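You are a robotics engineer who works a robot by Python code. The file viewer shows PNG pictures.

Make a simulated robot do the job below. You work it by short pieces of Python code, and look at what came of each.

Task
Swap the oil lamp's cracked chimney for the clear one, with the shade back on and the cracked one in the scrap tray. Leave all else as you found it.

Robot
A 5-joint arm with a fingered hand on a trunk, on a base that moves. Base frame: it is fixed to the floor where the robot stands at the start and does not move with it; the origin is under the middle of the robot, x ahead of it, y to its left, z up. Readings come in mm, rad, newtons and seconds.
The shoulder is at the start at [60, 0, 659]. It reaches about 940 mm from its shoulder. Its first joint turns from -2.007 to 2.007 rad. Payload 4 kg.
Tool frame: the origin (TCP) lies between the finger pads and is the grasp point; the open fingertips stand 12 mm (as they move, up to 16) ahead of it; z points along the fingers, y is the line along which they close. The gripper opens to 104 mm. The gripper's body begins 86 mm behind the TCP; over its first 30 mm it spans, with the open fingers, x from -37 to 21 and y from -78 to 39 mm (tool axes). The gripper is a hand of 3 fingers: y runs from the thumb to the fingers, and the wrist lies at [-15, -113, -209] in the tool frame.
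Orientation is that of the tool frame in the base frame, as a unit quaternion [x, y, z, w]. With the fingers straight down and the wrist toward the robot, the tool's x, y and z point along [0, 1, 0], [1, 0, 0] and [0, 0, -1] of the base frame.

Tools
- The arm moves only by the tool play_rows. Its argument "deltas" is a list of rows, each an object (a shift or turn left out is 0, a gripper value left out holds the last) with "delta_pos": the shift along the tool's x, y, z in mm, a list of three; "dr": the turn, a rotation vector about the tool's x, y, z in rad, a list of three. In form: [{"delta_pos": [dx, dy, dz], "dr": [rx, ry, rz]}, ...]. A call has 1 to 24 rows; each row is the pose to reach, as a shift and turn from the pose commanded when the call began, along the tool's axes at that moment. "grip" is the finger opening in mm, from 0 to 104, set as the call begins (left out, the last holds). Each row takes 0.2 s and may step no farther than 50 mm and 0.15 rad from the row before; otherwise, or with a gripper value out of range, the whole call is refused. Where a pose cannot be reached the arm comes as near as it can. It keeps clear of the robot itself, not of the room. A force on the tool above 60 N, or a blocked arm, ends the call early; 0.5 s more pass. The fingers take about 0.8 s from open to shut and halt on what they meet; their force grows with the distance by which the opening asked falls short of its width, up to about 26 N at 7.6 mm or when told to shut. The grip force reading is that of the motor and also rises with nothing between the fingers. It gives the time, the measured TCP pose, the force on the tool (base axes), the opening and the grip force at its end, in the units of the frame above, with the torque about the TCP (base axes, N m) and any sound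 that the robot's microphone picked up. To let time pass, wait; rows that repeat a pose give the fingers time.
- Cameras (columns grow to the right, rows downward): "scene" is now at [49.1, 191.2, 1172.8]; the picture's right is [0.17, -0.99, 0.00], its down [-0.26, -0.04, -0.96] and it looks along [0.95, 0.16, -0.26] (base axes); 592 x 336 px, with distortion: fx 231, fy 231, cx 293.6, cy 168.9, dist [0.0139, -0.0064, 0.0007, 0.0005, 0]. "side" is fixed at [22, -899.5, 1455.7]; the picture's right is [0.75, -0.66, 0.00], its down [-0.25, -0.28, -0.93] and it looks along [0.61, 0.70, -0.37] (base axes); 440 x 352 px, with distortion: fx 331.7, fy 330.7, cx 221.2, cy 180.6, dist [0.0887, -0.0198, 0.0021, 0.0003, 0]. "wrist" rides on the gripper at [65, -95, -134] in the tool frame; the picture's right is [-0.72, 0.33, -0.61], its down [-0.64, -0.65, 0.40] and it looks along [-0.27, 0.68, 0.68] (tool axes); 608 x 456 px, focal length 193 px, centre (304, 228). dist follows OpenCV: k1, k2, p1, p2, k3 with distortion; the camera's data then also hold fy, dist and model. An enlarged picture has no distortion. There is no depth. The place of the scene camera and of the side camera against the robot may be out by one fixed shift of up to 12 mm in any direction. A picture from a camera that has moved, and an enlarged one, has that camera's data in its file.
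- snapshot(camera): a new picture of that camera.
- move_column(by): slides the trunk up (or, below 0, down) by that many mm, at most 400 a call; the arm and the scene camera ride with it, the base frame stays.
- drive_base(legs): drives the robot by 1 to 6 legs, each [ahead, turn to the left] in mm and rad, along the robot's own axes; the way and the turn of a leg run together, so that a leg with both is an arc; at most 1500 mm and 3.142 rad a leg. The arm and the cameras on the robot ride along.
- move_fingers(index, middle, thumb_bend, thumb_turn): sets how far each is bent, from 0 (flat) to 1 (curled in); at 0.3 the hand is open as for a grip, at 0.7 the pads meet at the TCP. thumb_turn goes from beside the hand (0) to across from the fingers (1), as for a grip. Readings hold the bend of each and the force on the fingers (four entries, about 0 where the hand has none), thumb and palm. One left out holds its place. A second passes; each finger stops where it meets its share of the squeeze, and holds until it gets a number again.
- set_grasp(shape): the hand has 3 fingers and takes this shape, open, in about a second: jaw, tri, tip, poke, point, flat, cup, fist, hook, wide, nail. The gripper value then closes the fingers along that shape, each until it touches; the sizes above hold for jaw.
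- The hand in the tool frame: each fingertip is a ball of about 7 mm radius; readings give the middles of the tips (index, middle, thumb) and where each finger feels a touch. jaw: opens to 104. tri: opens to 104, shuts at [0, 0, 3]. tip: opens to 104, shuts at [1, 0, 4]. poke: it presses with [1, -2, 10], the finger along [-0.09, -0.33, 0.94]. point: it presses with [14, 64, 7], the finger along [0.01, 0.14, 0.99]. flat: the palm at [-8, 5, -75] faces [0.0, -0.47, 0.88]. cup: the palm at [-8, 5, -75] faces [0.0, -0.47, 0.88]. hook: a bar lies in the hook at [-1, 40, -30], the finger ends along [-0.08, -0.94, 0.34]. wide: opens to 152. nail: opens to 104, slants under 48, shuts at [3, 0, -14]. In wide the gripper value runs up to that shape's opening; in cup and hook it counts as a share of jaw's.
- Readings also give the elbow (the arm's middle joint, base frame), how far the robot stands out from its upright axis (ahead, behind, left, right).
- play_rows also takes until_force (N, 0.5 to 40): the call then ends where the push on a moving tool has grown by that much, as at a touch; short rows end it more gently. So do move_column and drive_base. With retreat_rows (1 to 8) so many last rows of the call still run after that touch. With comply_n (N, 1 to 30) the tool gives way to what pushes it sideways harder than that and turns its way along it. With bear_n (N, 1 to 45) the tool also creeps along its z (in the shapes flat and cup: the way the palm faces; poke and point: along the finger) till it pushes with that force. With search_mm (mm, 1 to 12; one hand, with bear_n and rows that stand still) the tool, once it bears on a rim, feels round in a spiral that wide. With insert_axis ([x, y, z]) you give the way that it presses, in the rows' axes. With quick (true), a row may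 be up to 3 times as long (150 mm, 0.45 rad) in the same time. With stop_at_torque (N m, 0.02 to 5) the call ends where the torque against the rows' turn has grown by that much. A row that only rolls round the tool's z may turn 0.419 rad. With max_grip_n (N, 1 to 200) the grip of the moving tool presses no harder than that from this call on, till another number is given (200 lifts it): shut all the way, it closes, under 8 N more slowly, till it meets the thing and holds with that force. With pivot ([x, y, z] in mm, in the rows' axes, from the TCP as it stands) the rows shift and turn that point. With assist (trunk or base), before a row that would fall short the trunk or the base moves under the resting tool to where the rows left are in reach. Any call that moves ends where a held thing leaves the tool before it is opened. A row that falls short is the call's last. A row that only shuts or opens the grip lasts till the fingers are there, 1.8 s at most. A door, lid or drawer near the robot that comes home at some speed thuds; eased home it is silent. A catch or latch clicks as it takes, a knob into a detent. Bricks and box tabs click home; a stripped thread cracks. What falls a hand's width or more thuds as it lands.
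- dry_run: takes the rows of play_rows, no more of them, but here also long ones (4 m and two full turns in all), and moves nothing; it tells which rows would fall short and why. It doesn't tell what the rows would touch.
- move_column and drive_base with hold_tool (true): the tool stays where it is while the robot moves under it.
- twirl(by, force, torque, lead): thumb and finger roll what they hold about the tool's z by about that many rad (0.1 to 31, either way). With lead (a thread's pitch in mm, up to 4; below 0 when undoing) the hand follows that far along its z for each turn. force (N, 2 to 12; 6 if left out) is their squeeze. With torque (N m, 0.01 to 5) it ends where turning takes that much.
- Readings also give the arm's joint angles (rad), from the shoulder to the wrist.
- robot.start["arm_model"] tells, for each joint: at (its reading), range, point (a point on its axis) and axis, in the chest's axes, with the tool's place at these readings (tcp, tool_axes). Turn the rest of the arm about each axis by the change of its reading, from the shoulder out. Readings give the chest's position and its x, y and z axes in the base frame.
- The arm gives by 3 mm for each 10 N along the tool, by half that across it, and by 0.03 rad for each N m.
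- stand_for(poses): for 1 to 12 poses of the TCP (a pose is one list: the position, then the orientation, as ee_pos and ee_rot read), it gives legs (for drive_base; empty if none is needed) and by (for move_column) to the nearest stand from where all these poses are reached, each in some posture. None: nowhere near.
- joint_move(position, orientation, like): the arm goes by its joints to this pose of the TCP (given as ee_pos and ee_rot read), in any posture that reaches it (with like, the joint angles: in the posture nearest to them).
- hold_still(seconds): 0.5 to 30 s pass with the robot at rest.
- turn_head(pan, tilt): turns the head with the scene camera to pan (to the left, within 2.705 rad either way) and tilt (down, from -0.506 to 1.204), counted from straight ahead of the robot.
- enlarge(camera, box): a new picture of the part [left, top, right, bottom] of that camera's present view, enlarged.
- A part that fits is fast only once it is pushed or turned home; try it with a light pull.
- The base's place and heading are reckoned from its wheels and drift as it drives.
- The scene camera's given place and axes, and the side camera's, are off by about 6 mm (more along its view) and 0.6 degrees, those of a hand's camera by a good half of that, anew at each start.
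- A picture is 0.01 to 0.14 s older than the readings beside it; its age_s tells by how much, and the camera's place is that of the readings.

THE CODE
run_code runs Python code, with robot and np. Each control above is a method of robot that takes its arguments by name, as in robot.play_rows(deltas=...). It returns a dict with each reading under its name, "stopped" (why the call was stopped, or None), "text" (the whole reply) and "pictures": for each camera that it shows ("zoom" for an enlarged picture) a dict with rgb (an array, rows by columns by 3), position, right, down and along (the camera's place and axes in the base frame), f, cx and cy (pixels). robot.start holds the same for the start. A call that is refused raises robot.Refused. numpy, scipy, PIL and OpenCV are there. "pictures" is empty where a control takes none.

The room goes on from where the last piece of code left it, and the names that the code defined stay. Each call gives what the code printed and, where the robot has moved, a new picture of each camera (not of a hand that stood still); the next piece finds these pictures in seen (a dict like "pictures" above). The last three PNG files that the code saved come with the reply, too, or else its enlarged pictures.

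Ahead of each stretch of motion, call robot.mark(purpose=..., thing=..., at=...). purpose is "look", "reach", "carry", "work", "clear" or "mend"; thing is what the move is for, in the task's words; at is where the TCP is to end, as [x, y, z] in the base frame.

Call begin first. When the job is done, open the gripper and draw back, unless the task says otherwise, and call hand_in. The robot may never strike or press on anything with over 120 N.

Request:
begin()

```text
The code runs in /workdir/runs/start0.
clock: 0.0
ee_pos: [279.8, 179.6, 1205.2]
ee_rot: [0.453, 0.857, 0.227, 0.097]
contact_force: [-0.3, 0.0, 0.1]
moment: [0.03, -0.01, 0.02]
width: 103.8
grasp_force: 0.0
shape: jaw
bend: [0.3, 0.3, 0.3, 0.97]
finger forces: [0.1, 0.0, 0.0, 0.0, 0.0, 0.0]
fingertips: [[6.2, 57.8, 3.0], [-11.3, 59.5, 4.0], [-0.2, -58.8, 1.6]]
joint angles: [-0.628, -0.218, 0.0, 0.668, 0.0, 1.546, 0.044]
elbow: [30.0, -22.4, 996.0]
trunk travel left (down, up): [-172.0, 818.0]
robot x, y, heading: [2.1, 1.2, -0.0]
stands out: [343.0, 286.0, 326.0, 326.0]
chest position: [0.3, 0.3, 658.2]
chest axes: [[1.0, 0.0, 0.0], [0.0, 1.0, -0.0001], [0.0, 0.0001, 1.0]]
head pan, tilt: [0.166, 0.265]
at 0 s; pictures: scene, wrist, side
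```

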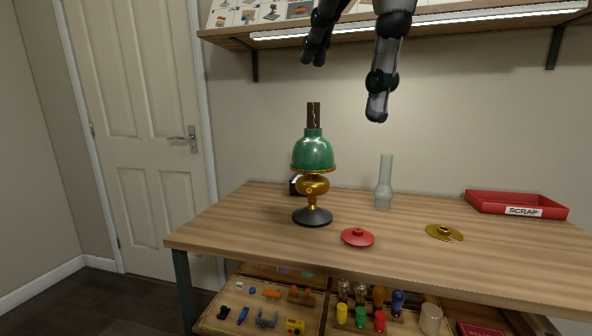

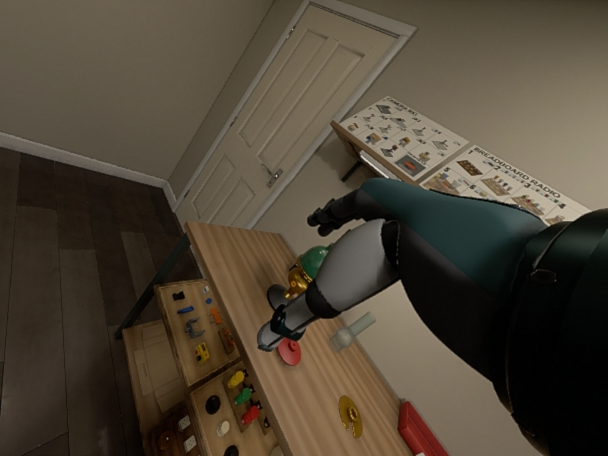

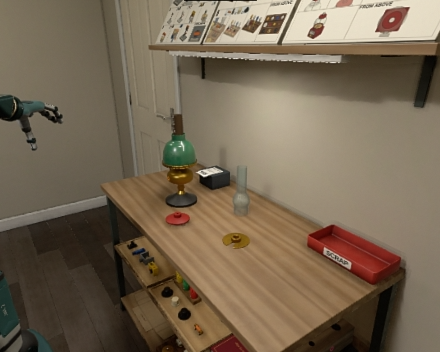

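```python
print(robot.start.keys())
print(robot.start['arm_model'])
for k,v in robot.start['pictures'].items():
    print(k,{a:b for a,b in v.items() if a!='rgb'})
from PIL import Image
def save(r,name,cam='zoom'):
    Image.fromarray(r['pictures'][cam]['rgb']).save(name)
z1=robot.enlarge(camera='scene',box=[260,90,370,235]); save(z1,'z1.png')
z2=robot.enlarge(camera='side',box=[140,100,230,220]); save(z2,'z2.png')
z3=robot.enlarge(camera='side',box=[160,150,270,260]); save(z3,'z3.png')
for z in (z1,z2,z3): print({a:b for a,b in z['pictures']['zoom'].items() if a!='rgb'}, z['pictures']['zoom']['rgb'].shape)
```

```text
dict_keys(['stopped', 'text', 'clock', 'ee_pos', 'ee_rot', 'contact_force', 'moment', 'width', 'grasp_force', 'shape', 'bend', 'finger forces', 'fingertips', 'joint angles', 'elbow', 'trunk travel left (down, up)', 'robot x, y, heading', 'stands out', 'chest position', 'chest axes', 'head pan, tilt', 'pictures', 'arm_model'])
{'at': [-0.62762, -0.21799, 0.0, 0.66794, 0.0, 1.54706, 0.04416], 'range': [[-1.95477, 1.95477], [-0.31416, 2.70526], [0.0, 0.0], [0.03491, 2.56563], [0.0, 0.0], [-2.00713, 2.00713], [-3.00197, 3.00197]], 'point': [[60.0, 0.0, -99.9], [60.0, -0.1, 0.1], [42.2, -13.0, 99.5], [30.1, -21.8, 339.5], [42.9, -12.6, 457.9], [127.8, 49.0, 675.1], [179.4, 86.4, 646.1]], 'axis': [[0.0, 0.0001, -1.0], [-0.5872, 0.8095, 0.0001], [0.0, 0.0, 0.0], [-0.5872, 0.8095, 0.0001], [0.0, 0.0, 0.0], [-0.5872, 0.8095, 0.0001], [0.7371, 0.5347, -0.4134]], 'slides': [False, False, False, False, False, False, False], 'tcp': [279.9, 179.9, 546.3], 'tool_axes': [[-0.5718, 0.8194, 0.0402], [0.7313, 0.4869, 0.4777], [0.3718, 0.3026, -0.8776]]}
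scene {'position': array([  49.1,  191.2, 1172.8]), 'right': array([ 1.652e-01, -9.863e-01,  1.000e-04]), 'down': array([-0.2588, -0.0434, -0.965 ]), 'along': array([ 0.9517,  0.1594, -0.2624]), 'f': 231.0, 'cx': 293.6, 'cy': 168.9, 'fy': 231.0, 'dist': array([ 0.0139, -0.0064,  0.0007,  0.0005,  0.    ]), 'model': 'radial', 'age_s': 0.03}
wrist {'position': array([ 123.2,  146.9, 1278.4]), 'right': array([ 0.4214, -0.6157,  0.6658]), 'down': array([ 0.0392, -0.7211, -0.6917]), 'along': array([ 0.9061,  0.3175, -0.2797]), 'f': 193.3, 'cx': 304.0, 'cy': 228.0, 'age_s': 0.02}
side {'position': array([  22. , -899.5, 1455.7]), 'right': array([ 0.7516, -0.6596,  0.    ]), 'down': array([-0.2467, -0.2811, -0.9274]), 'along': array([ 0.6117,  0.6971, -0.374 ]), 'f': 331.7, 'cx': 221.2, 'cy': 180.6, 'fy': 330.7, 'dist': array([ 0.0887, -0.0198,  0.0021,  0.0003,  0.    ]), 'model': 'radial', 'age_s': 0.103}
{'position': array([  49.1,  191.2, 1172.8]), 'right': array([ 1.652e-01, -9.863e-01,  1.000e-04]), 'down': array([-0.2588, -0.0434, -0.965 ]), 'along': array([ 0.9517,  0.1594, -0.2624]), 'f': 533.8, 'cx': 246.6, 'cy': 182.0, 'age_s': 0.03} (335, 592, 3)
{'position': array([  22. , -899.5, 1455.7]), 'right': array([ 0.7516, -0.6596,  0.    ]), 'down': array([-0.2467, -0.2811, -0.9274]), 'along': array([ 0.6117,  0.6971, -0.374 ]), 'f': 969.8, 'cx': 325.1, 'cy': 235.4, 'age_s': 0.103} (351, 440, 3)
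{'position': array([  22. , -899.5, 1455.7]), 'right': array([ 0.7516, -0.6596,  0.    ]), 'down': array([-0.2467, -0.2811, -0.9274]), 'along': array([ 0.6117,  0.6971, -0.374 ]), 'f': 1059.5, 'cx': 239.6, 'cy': 98.0, 'age_s': 0.103} (351, 440, 3)
at 0 s; pictures: z1.png, z2.png, z3.png
```

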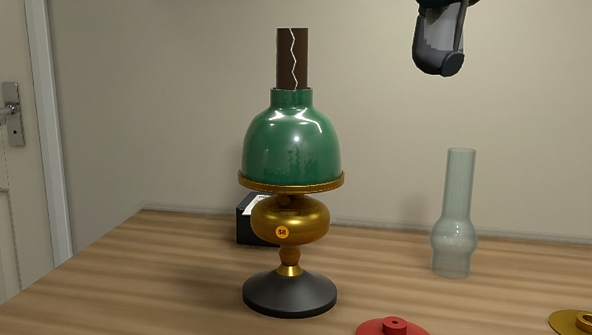

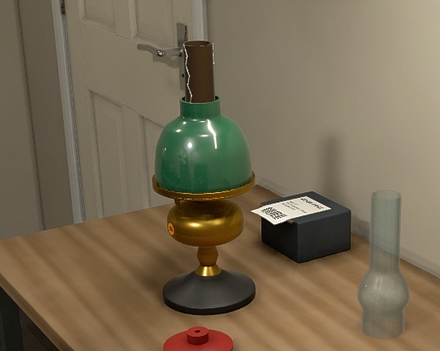

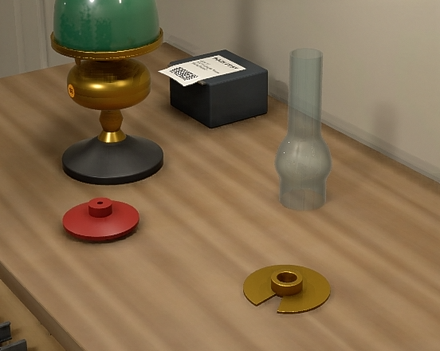

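```python
import cv2
Z={}
def zoom(name,cam,box,scale=2):
    r=robot.enlarge(camera=cam,box=box); p=r['pictures']['zoom']; Z[name]=p
    im=Image.fromarray(p['rgb']); im=im.resize((im.width*scale,im.height*scale),Image.LANCZOS); im.save(name+'.png'); p['scale']=scale
    print(name,p['f'],p['cx'],p['cy'],p['rgb'].shape)
    return p
zoom('a','scene',[280,95,345,175])
zoom('b','scene',[280,155,345,232])
zoom('c','scene',[360,148,410,218])
```

```text
a 966.8 217.0 309.1 (335, 592, 3)
b 1005.0 213.9 60.3 (335, 592, 3)
c 1106.7 -140.5 99.9 (335, 592, 3)
at 0 s; pictures: a.png, b.png, c.png
```

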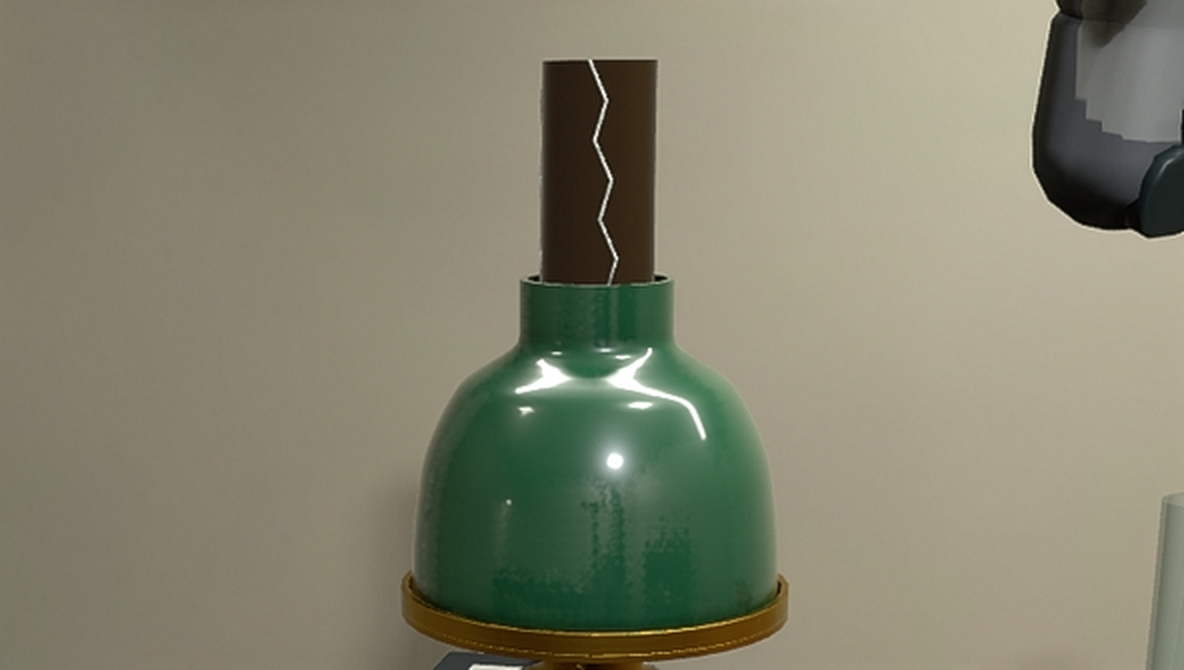

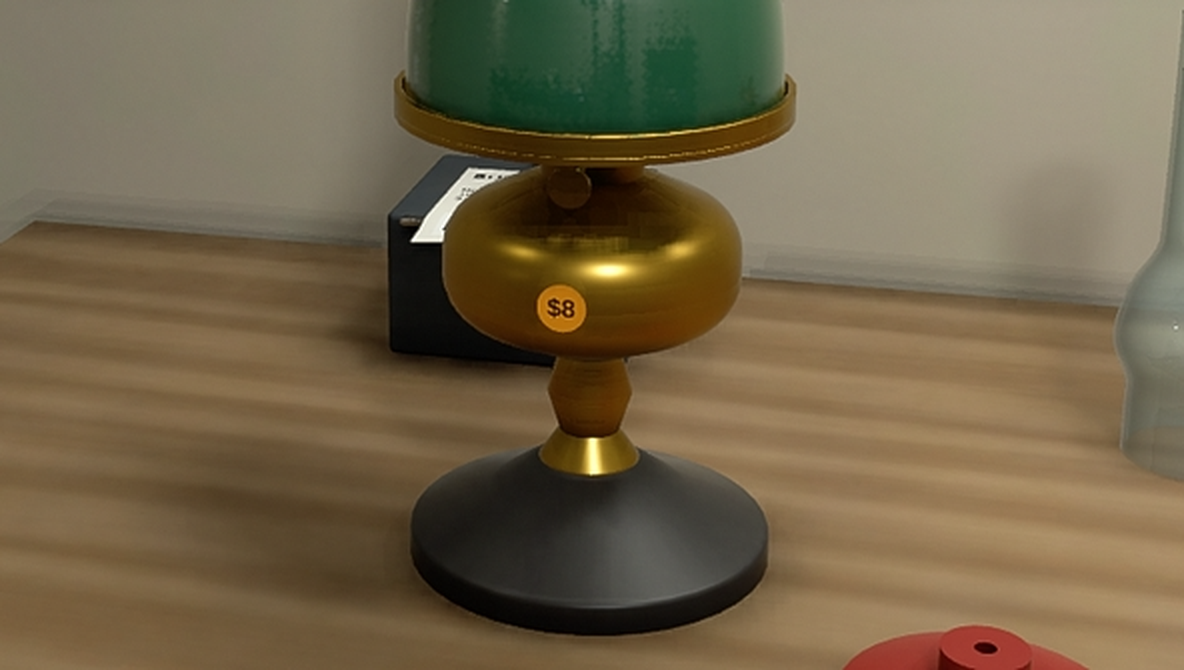

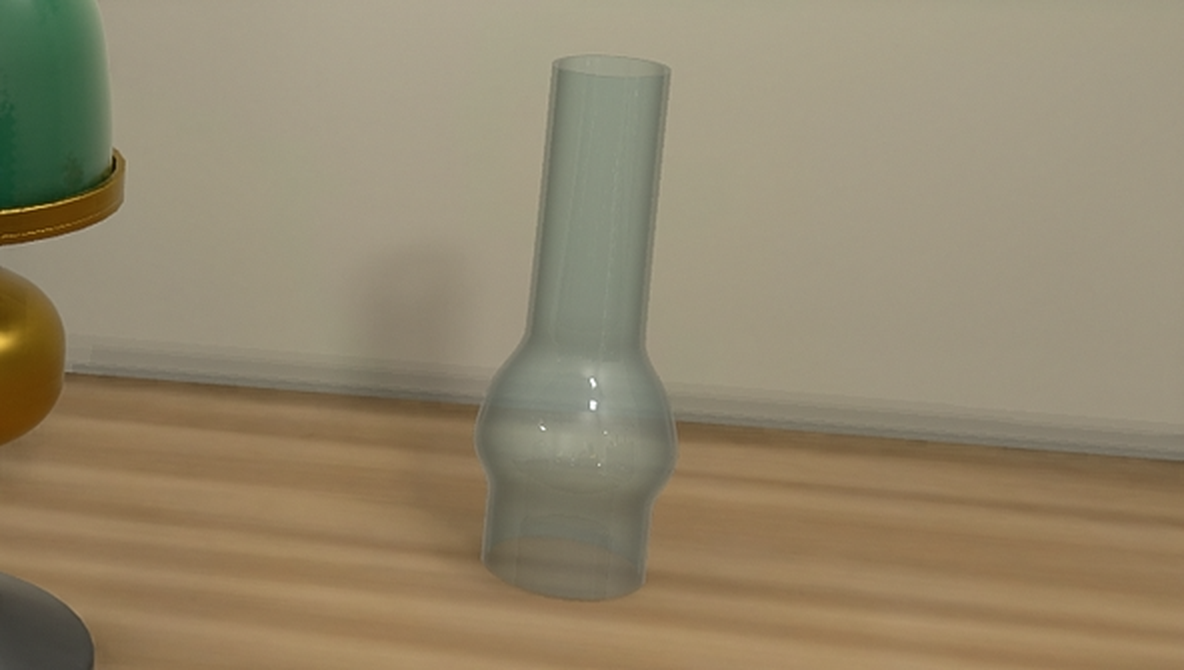

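```python
zoom('d','side',[150,108,210,172])
zoom('e','side',[150,150,210,212])
zoom('f','side',[210,160,270,222])
```

```text
d 1817.4 444.9 397.9 (351, 440, 3)
e 1871.6 451.7 173.2 (351, 440, 3)
f 1874.1 114.0 116.5 (351, 440, 3)
at 0 s; pictures: d.png, e.png, f.png
```

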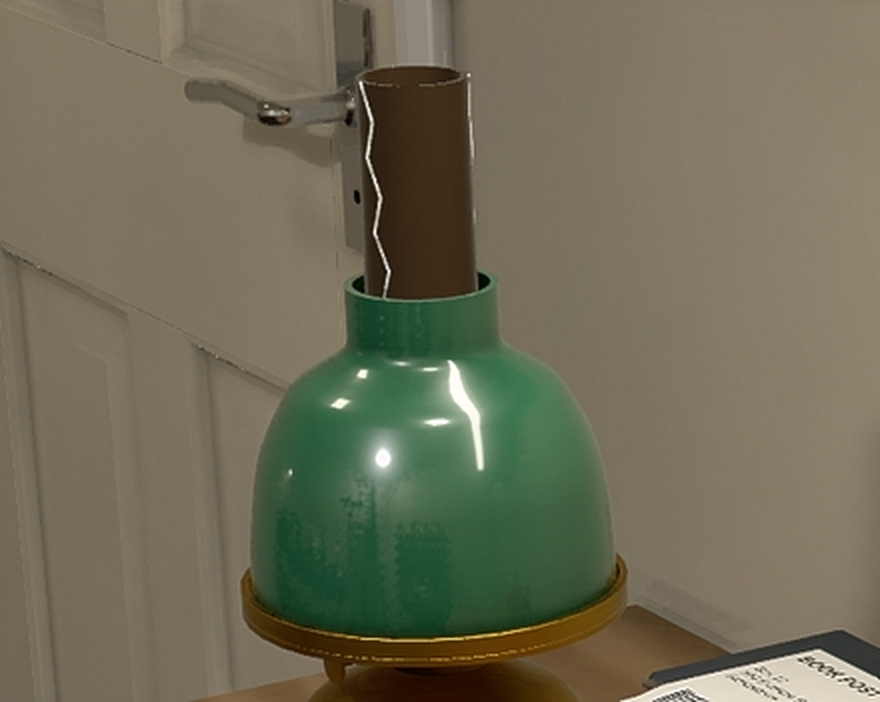

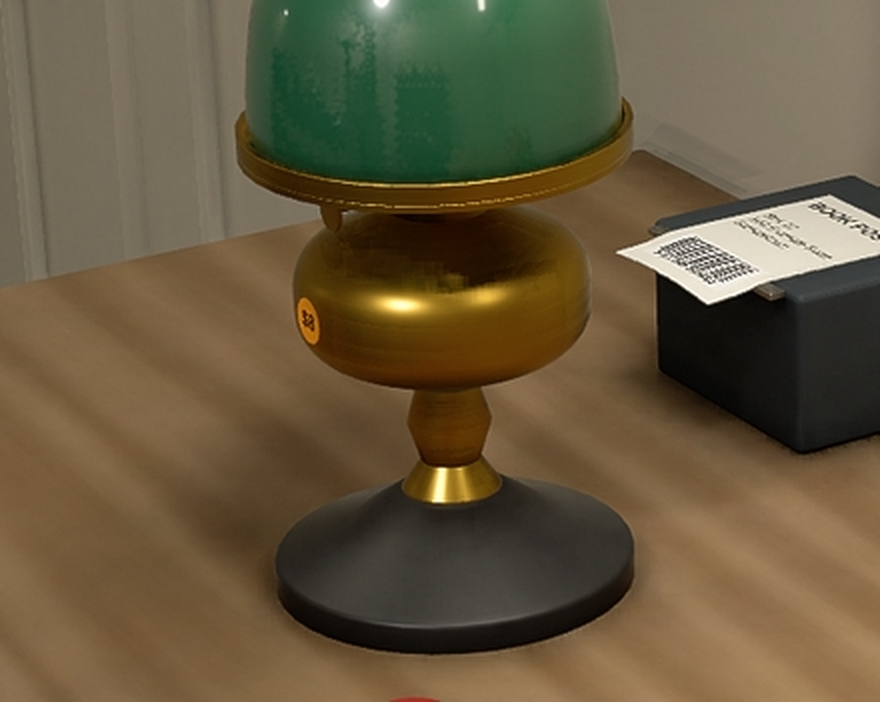

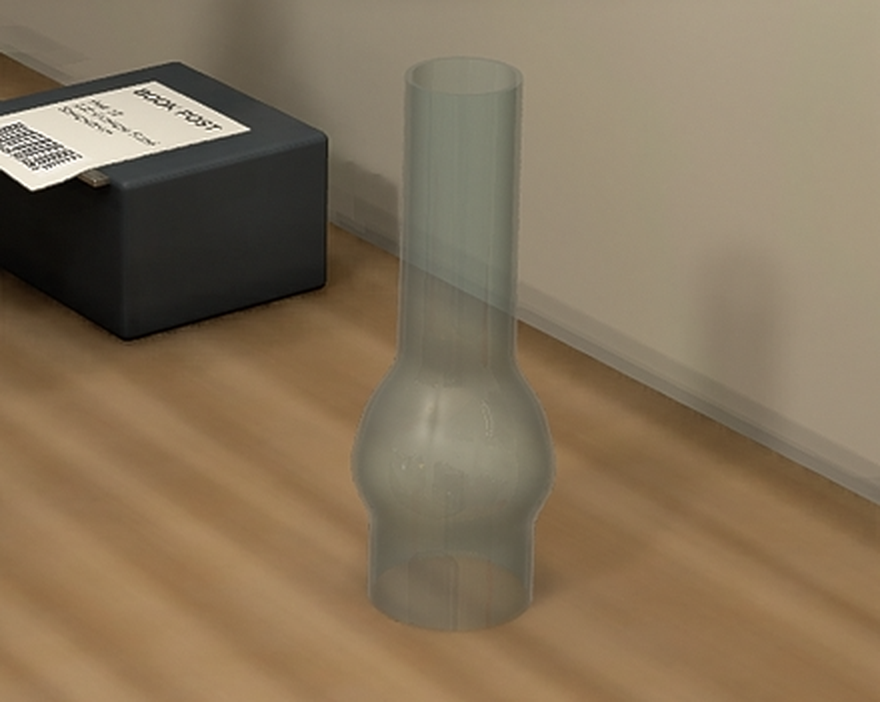

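```python
def ray(p,u,v):
    s=p.get('scale',1)
    u=(u+0.5)/s-0.5; v=(v+0.5)/s-0.5
    if 'dist' in p:
        K=np.array([[p['f'],0,p['cx']],[0,p.get('fy',p['f']),p['cy']],[0,0,1]])
        x,y=cv2.undistortPoints(np.array([[[u,v]]],float),K,np.array(p['dist'],float))[0,0]
    else:
        x=(u-p['cx'])/p['f']; y=(v-p['cy'])/p['f']
    d=np.array(p['along'])+x*np.array(p['right'])+y*np.array(p['down'])
    return np.array(p['position'],float), d/np.linalg.norm(d)
def tri(*obs):
    A=np.zeros((3,3));b=np.zeros(3);R=[]
    for p,u,v in obs:
        o,d=ray(p,u,v); M=np.eye(3)-np.outer(d,d); A+=M;b+=M@o;R.append((o,M))
    x=np.linalg.solve(A,b)
    return x.round(1),[round(float(np.linalg.norm(M@(x-o))),1) for o,M in R]
def onz(p,u,v,z):
    o,d=ray(p,u,v); return (o+d*(z-o[2])/d[2]).round(1)
def proj(p,X):
    X=np.atleast_2d(X)-np.array(p['position']); z=X@p['along']; x=X@p['right']/z; y=X@p['down']/z
    if 'dist' in p:
        k1,k2,p1,p2,k3=p['dist']; r2=x*x+y*y; m=1+k1*r2+k2*r2**2+k3*r2**3
        x,y=x*m+2*p1*x*y+p2*(r2+2*x*x), y*m+p1*(r2+2*y*y)+2*p2*x*y
    s=p.get('scale',1)
    return np.c_[(p['f']*x+p['cx']+.5)*s-.5,(p.get('fy',p['f'])*y+p['cy']+.5)*s-.5]
def wid(p,X,px):
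    return px/p.get('scale',1)/p['f']*((np.array(X)-p['position'])@p['along'])
for n,o1,o2,w1,w2 in [('chim top',('a',600,61),('d',413.5,76),116,111),('shade top',('a',597,279),('d',421,285),153,152),('neck bottom',('a',597,342),('d',423,341),153,152),
  ('ring top',('a',595,586),('d',434,581),388,385),('base top',('b',590,524),('e',455,556),357,358),('base bot',('b',590,548),('e',456,579),357,358),
  ('clear top',('c',612,66),('f',464,76),118,118),('clear bot',('c',563,568),('f',451,591),163,163),('clear bulge',('c',577,440),('f',453,470),201,202),('clear neck bottom',('c',586,335),('f',456,352),118,118)]:
    X,e=tri((Z[o1[0]],)+o1[1:],(Z[o2[0]],)+o2[1:]); print(n,X,e,round(wid(Z[o1[0]],X,w1),1),round(wid(Z[o2[0]],X,w2),1))
S=robot.start['pictures']
print('corner',tri((S['scene'],164,239),(S['side'],101,184)))
print('red',tri((S['scene'],358,231),(S['side'],178,215)))
print('brass',tri((S['scene'],444,228),(S['side'],236,237)))
zoom('g','scene',[450,170,585,235])
zoom('h','side',[295,210,415,300])
zoom('i','scene',[180,0,400,110])
```

```text
chim top [ 796.1  255.2 1189. ] [4.9, 4.9] 43.0 42.1
shade top [ 793.7  254.3 1108.9] [4.7, 4.7] 58.2 58.8
neck bottom [ 793.   253.8 1086. ] [5.5, 5.5] 58.6 59.1
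ring top [790.7 252.1 989.4] [4.8, 4.8] 153.2 153.3
base top [788.2 249.7 808.3] [4.0, 4.0] 143.6 144.6
base bot [787.8 249.4 798. ] [4.2, 4.2] 144.0 144.9
clear top [ 917.9   -6.  1004.3] [2.8, 2.8] 44.8 42.2
clear bot [915.8  -7.4 799. ] [3.0, 3.0] 65.6 61.5
clear bulge [915.2  -7.9 852.1] [0.9, 0.9] 79.6 75.1
clear neck bottom [916.3  -6.7 897.3] [2.7, 2.7] 46.2 43.4
corner (array([593.3, 675.2, 798.4]), [9.5, 9.5])
red (array([673.4, 106.9, 825.3]), [2.6, 2.6])
brass (array([ 747.9, -153.3,  815.8]), [0.1, 0.1])
g 1022.3 -687.3 20.3 (335, 592, 3)
h 1258.9 -275.5 -102.1 (351, 440, 3)
i 623.5 305.8 461.3 (335, 592, 3)
at 0 s; pictures: g.png, h.png, i.png
```

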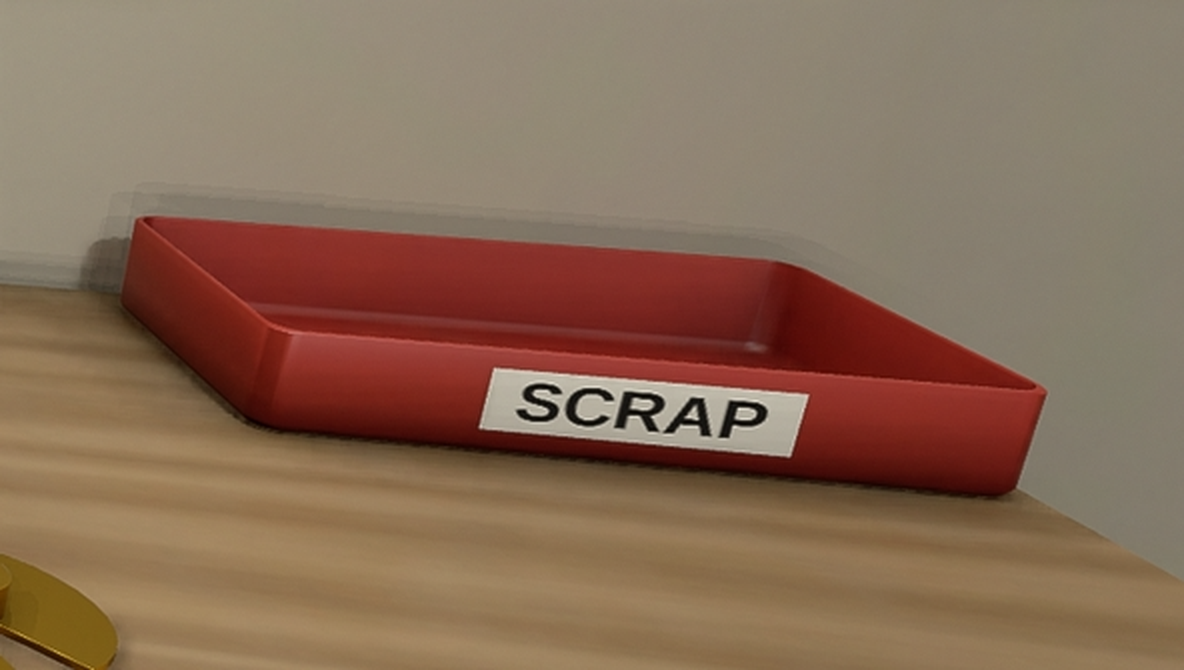

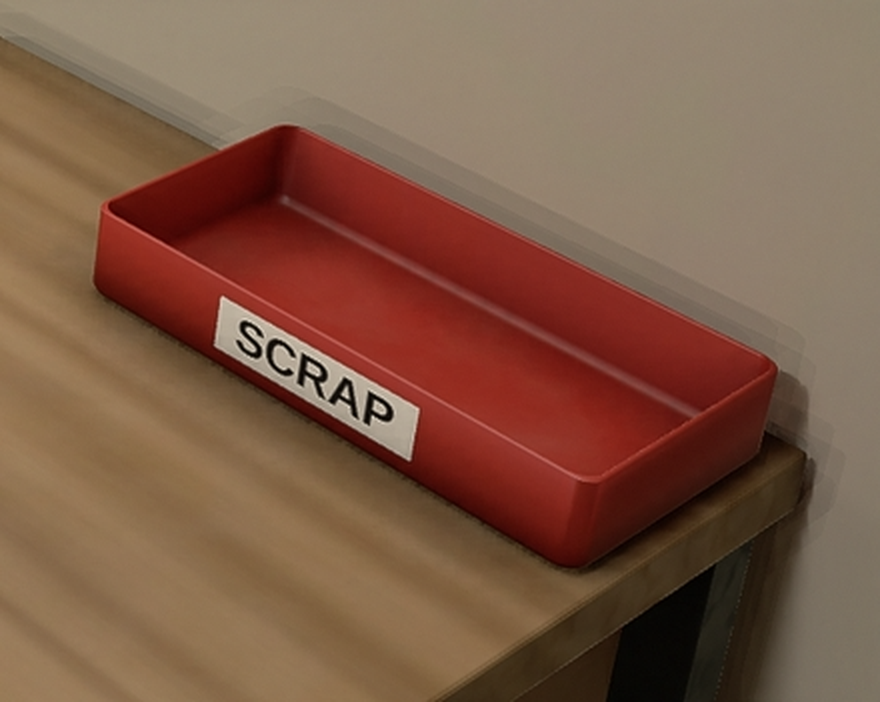

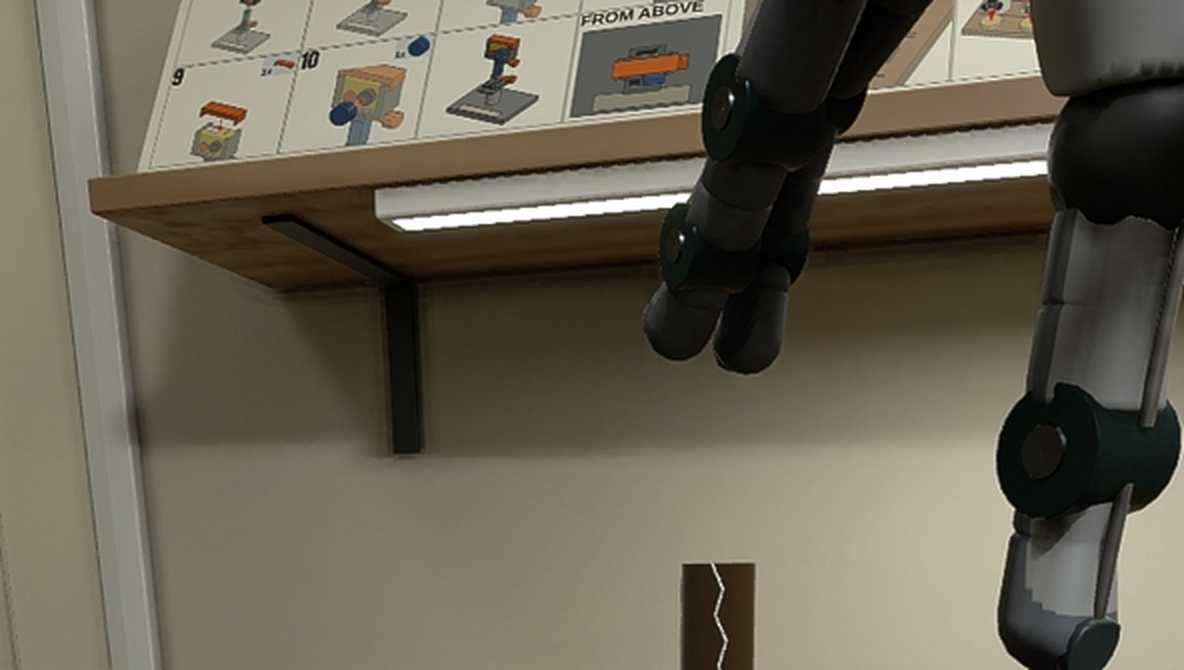

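```python
for n,a,b in [('tray BL',(143,217),(288,126)),('tray FL',(275,327),(105,207)),('tray FR',(1043,391),(585,481)),('tray BR',(785,262),(774,364)),('label TL',(493,368),(221,296)),('label BR',(792,458),(412,461)),('label TR',(809,394),(419,406)),('label BL',(479,429),(214,345))]:
    print(n,tri((Z['g'],)+a,(Z['h'],)+b))
zoom('j','side',[135,0,290,90])
zoom('k','side',[280,0,440,110])
zoom('l','side',[0,70,90,170])
```

```text
tray BL (array([1046.6, -355.4,  844.7]), [0.7, 0.7])
tray FL (array([ 916.7, -340.3,  843.7]), [0.5, 0.5])
tray FR (array([ 888.5, -582.5,  844.7]), [2.6, 2.6])
tray BR (array([1023.7, -597.4,  844.8]), [2.6, 2.6])
label TL (array([ 903.2, -411.5,  836.6]), [0.9, 0.9])
label BR (array([ 893. , -512.3,  810.8]), [1.2, 1.2])
label TR (array([ 892.8, -511.4,  837.6]), [1.2, 1.2])
label BL (array([ 902.7, -411.6,  811. ]), [0.5, 0.5])
j 950.8 244.4 508.3 (351, 440, 3)
k 948.3 -164.2 506.9 (351, 440, 3)
l 1182.8 793.3 388.2 (351, 440, 3)
at 0 s; pictures: j.png, k.png, l.png
```

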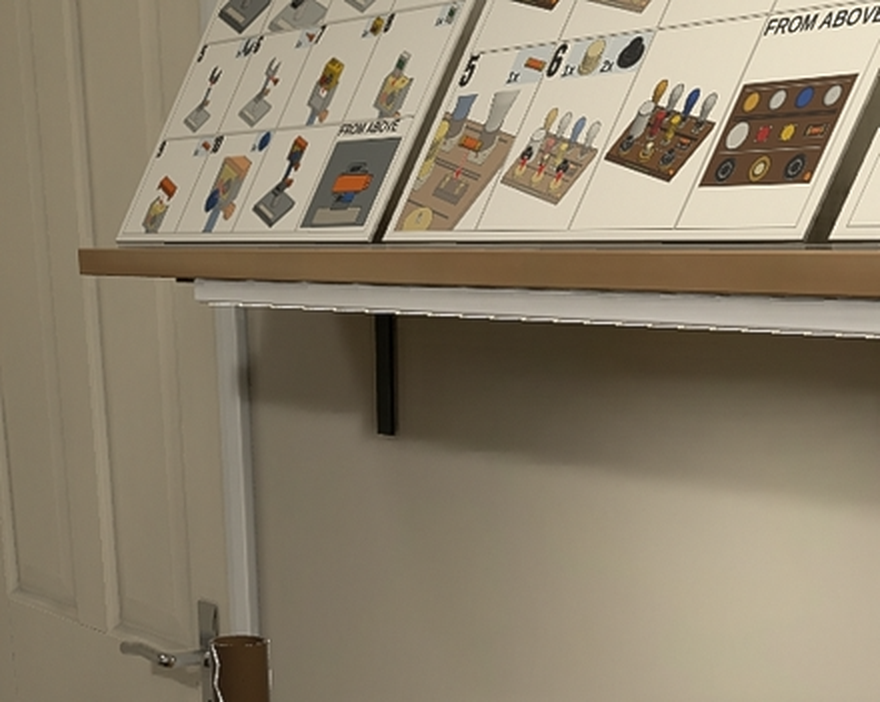

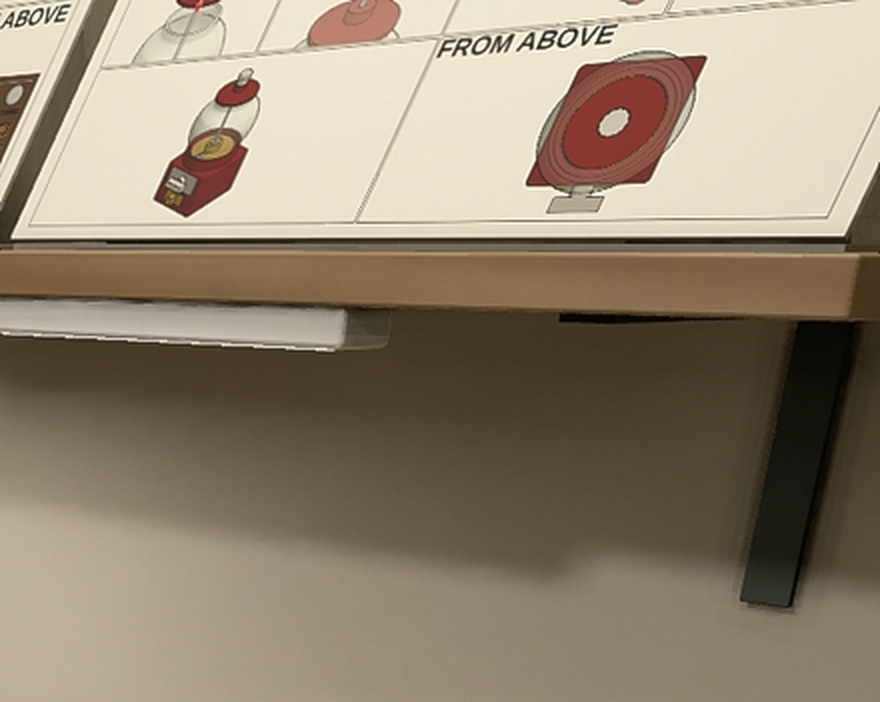

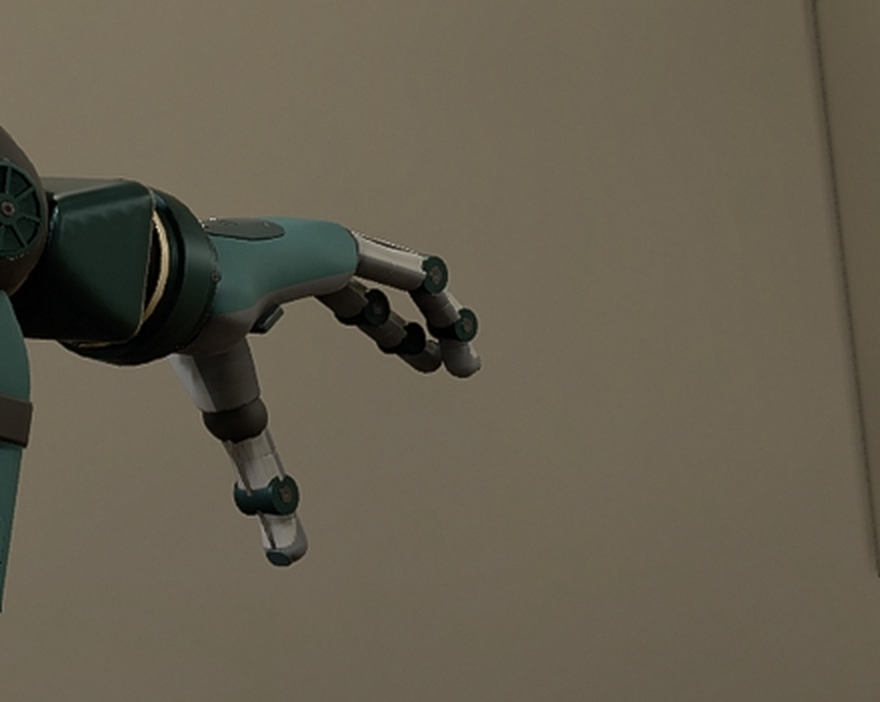

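```python
print('shelf corner top',tri((Z['i'],89,179),(Z['j'],79,249)))
print('shelf corner bot',tri((Z['i'],91,211),(Z['j'],81,274)))
print('light corner',tri((Z['i'],378,221),(Z['j'],196,301)))
print('bracket bottom',tri((Z['i'],407,453),(Z['j'],386,435)))
for uv in [(164,239),(300,262),(450,290),(590,316)]: print('scene edge',onz(S['scene'],*uv,799))
for uv in [(101,184),(180,268),(250,341),(404,269)]: print('side edge',onz(S['side'],*uv,799))
print('back-left',tri((Z['b'],35,222),(Z['e'],637,150)))
zoom('m','side',[0,230,150,352])
zoom('n','scene',[150,170,450,336])
zoom('o','side',[90,160,330,352])
```

```text
shelf corner top (array([ 956.8,  718. , 1452.2]), [5.0, 5.0])
shelf corner bot (array([ 957.1,  718.8, 1431.8]), [4.6, 4.6])
light corner (array([ 935.3,  499.9, 1412. ]), [5.8, 5.8])
bracket bottom (array([1181.2,  567. , 1289.7]), [4.7, 4.7])
scene edge [576.5 662.  799. ]
scene edge [539.1 257.2 799. ]
scene edge [503.4 -65.9 799. ]
scene edge [ 476.8 -291.6  799. ]
side edge [604.4 695.7 799. ]
side edge [ 505.8 -149.3  799. ]
side edge [ 472.7 -489.8  799. ]
side edge [1038. -609.  799.]
back-left (array([1168.5,  624.6,  795.7]), [6.6, 6.6])
m 972.4 634.8 -139.5 (351, 440, 3)
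n 458.1 283.6 1.8 (335, 592, 3)
o 615.0 240.1 38.9 (351, 440, 3)
at 0 s; pictures: m.png, n.png, o.png
```

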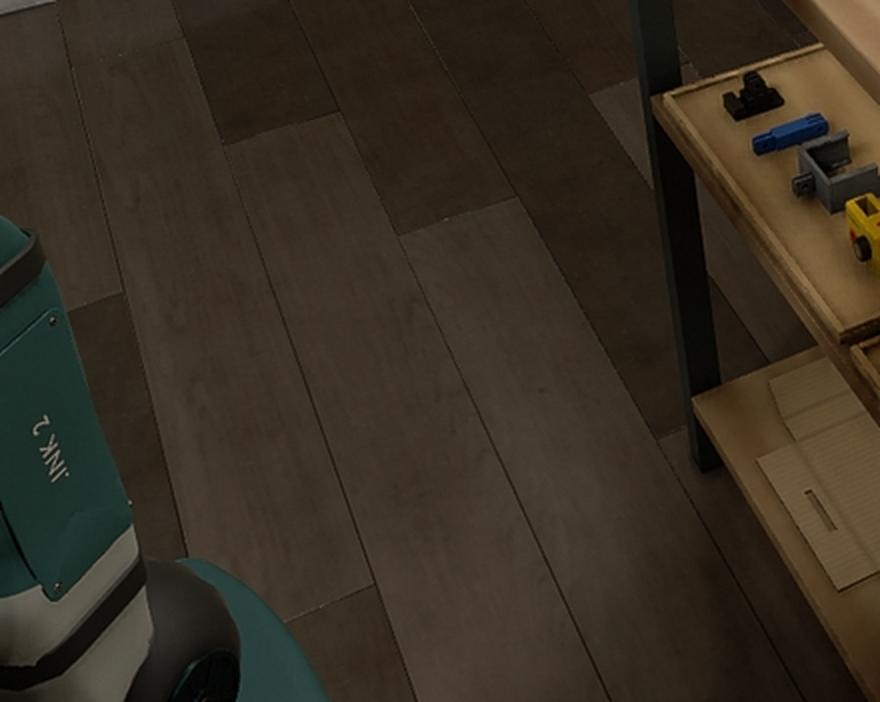

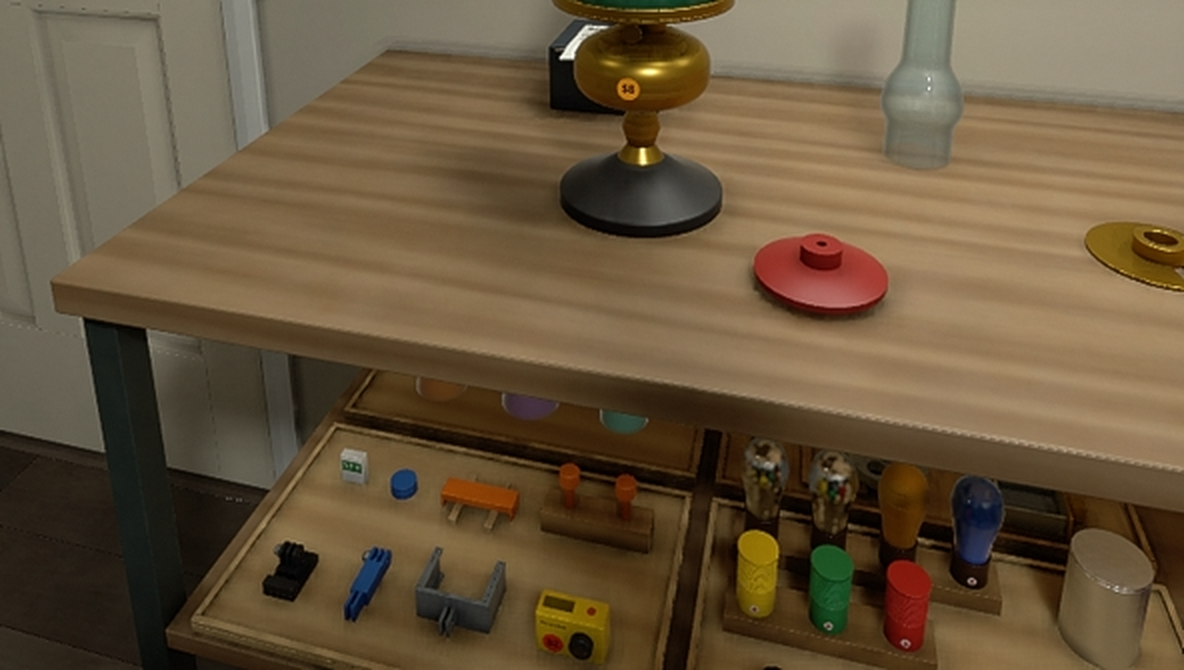

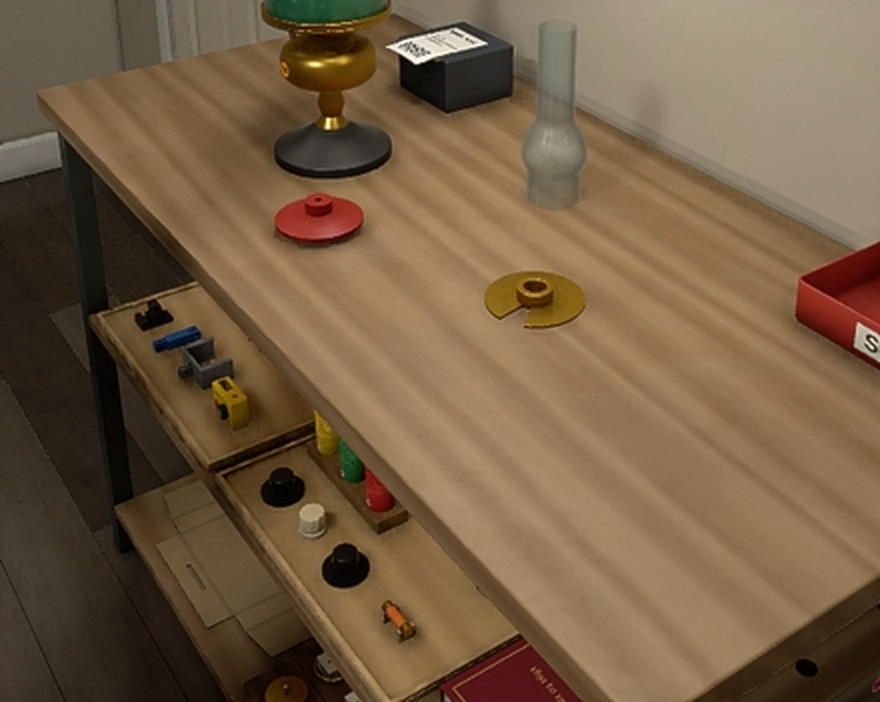

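```python
zoom('w1','wrist',[250,230,390,370])
zoom('w2','wrist',[320,370,450,456])
zoom('s1','scene',[290,30,410,130])
```

```text
w1 629.5 251.9 -6.5 (456, 608, 3)
w2 903.9 -74.8 -610.3 (456, 608, 3)
s1 775.5 107.4 464.7 (335, 592, 3)
at 0 s; pictures: w1.png, w2.png, s1.png
```

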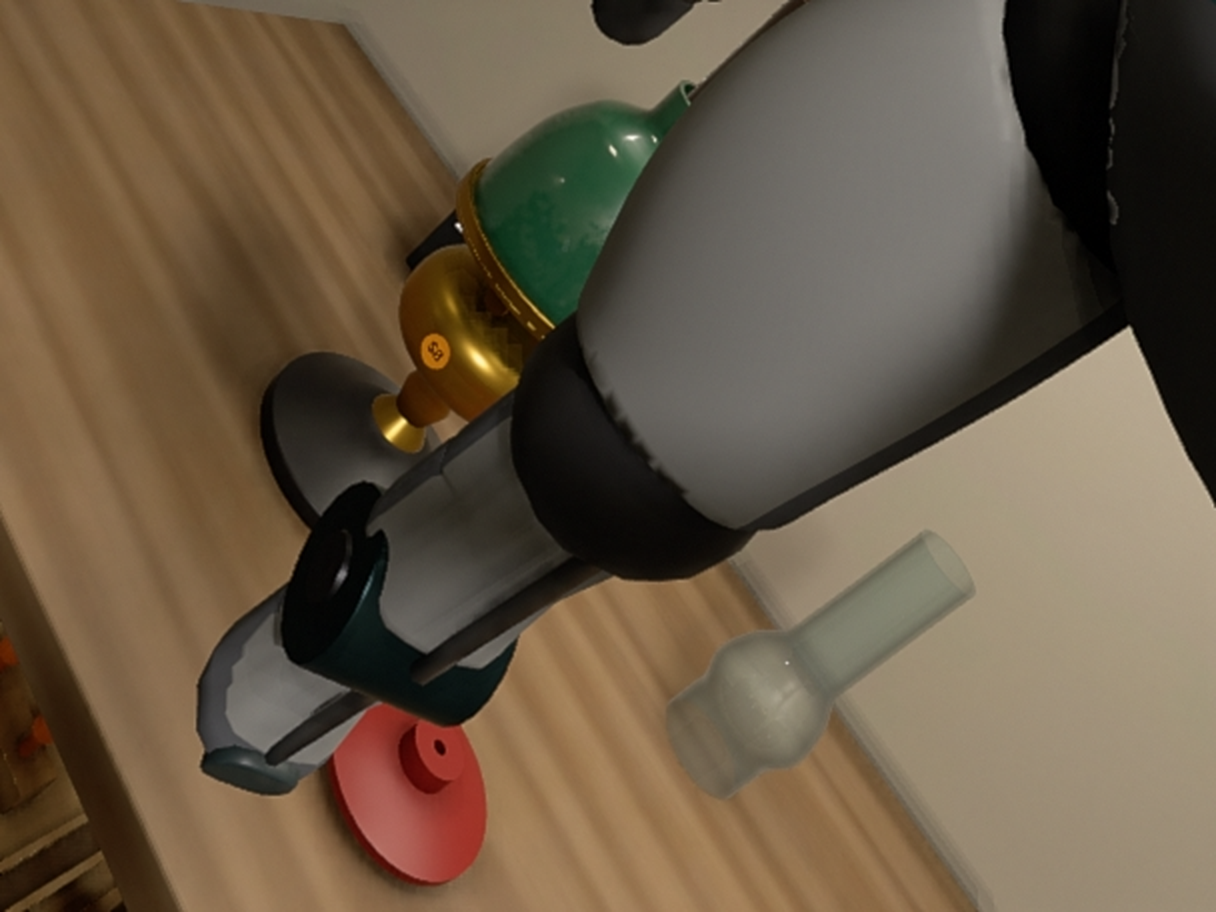

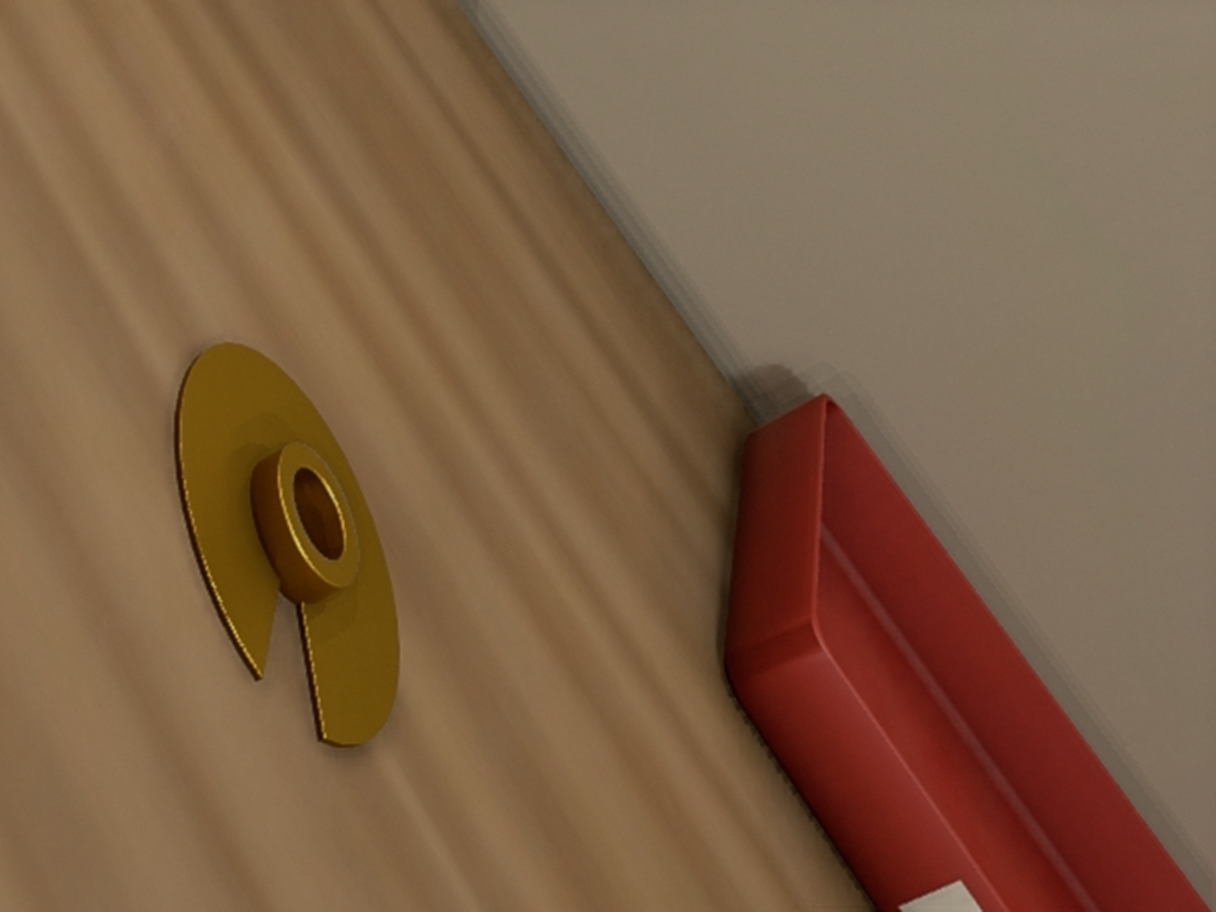

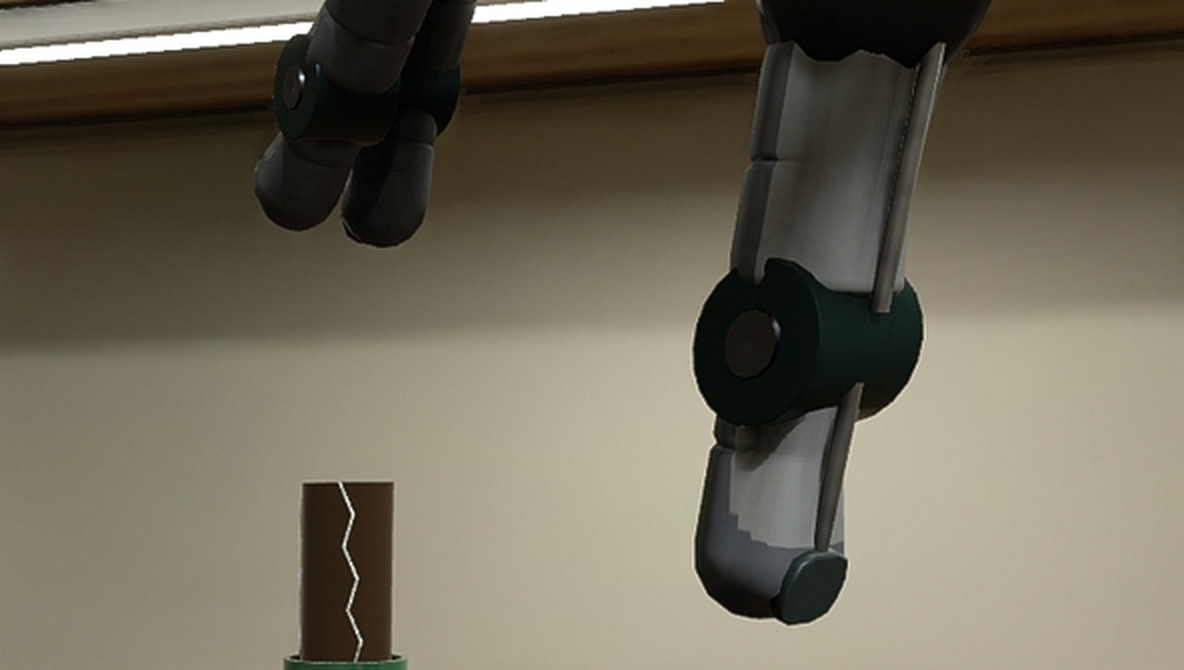

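```python
zoom('s2','scene',[335,205,470,260])
zoom('d2','side',[160,195,260,260])
zoom('w3','wrist',[170,140,350,280])
```

```text
s2 1021.7 -182.5 -112.6 (335, 592, 3)
d2 1463.5 269.2 -30.9 (351, 440, 3)
w3 629.5 447.3 286.6 (456, 608, 3)
at 0 s; pictures: s2.png, d2.png, w3.png
```

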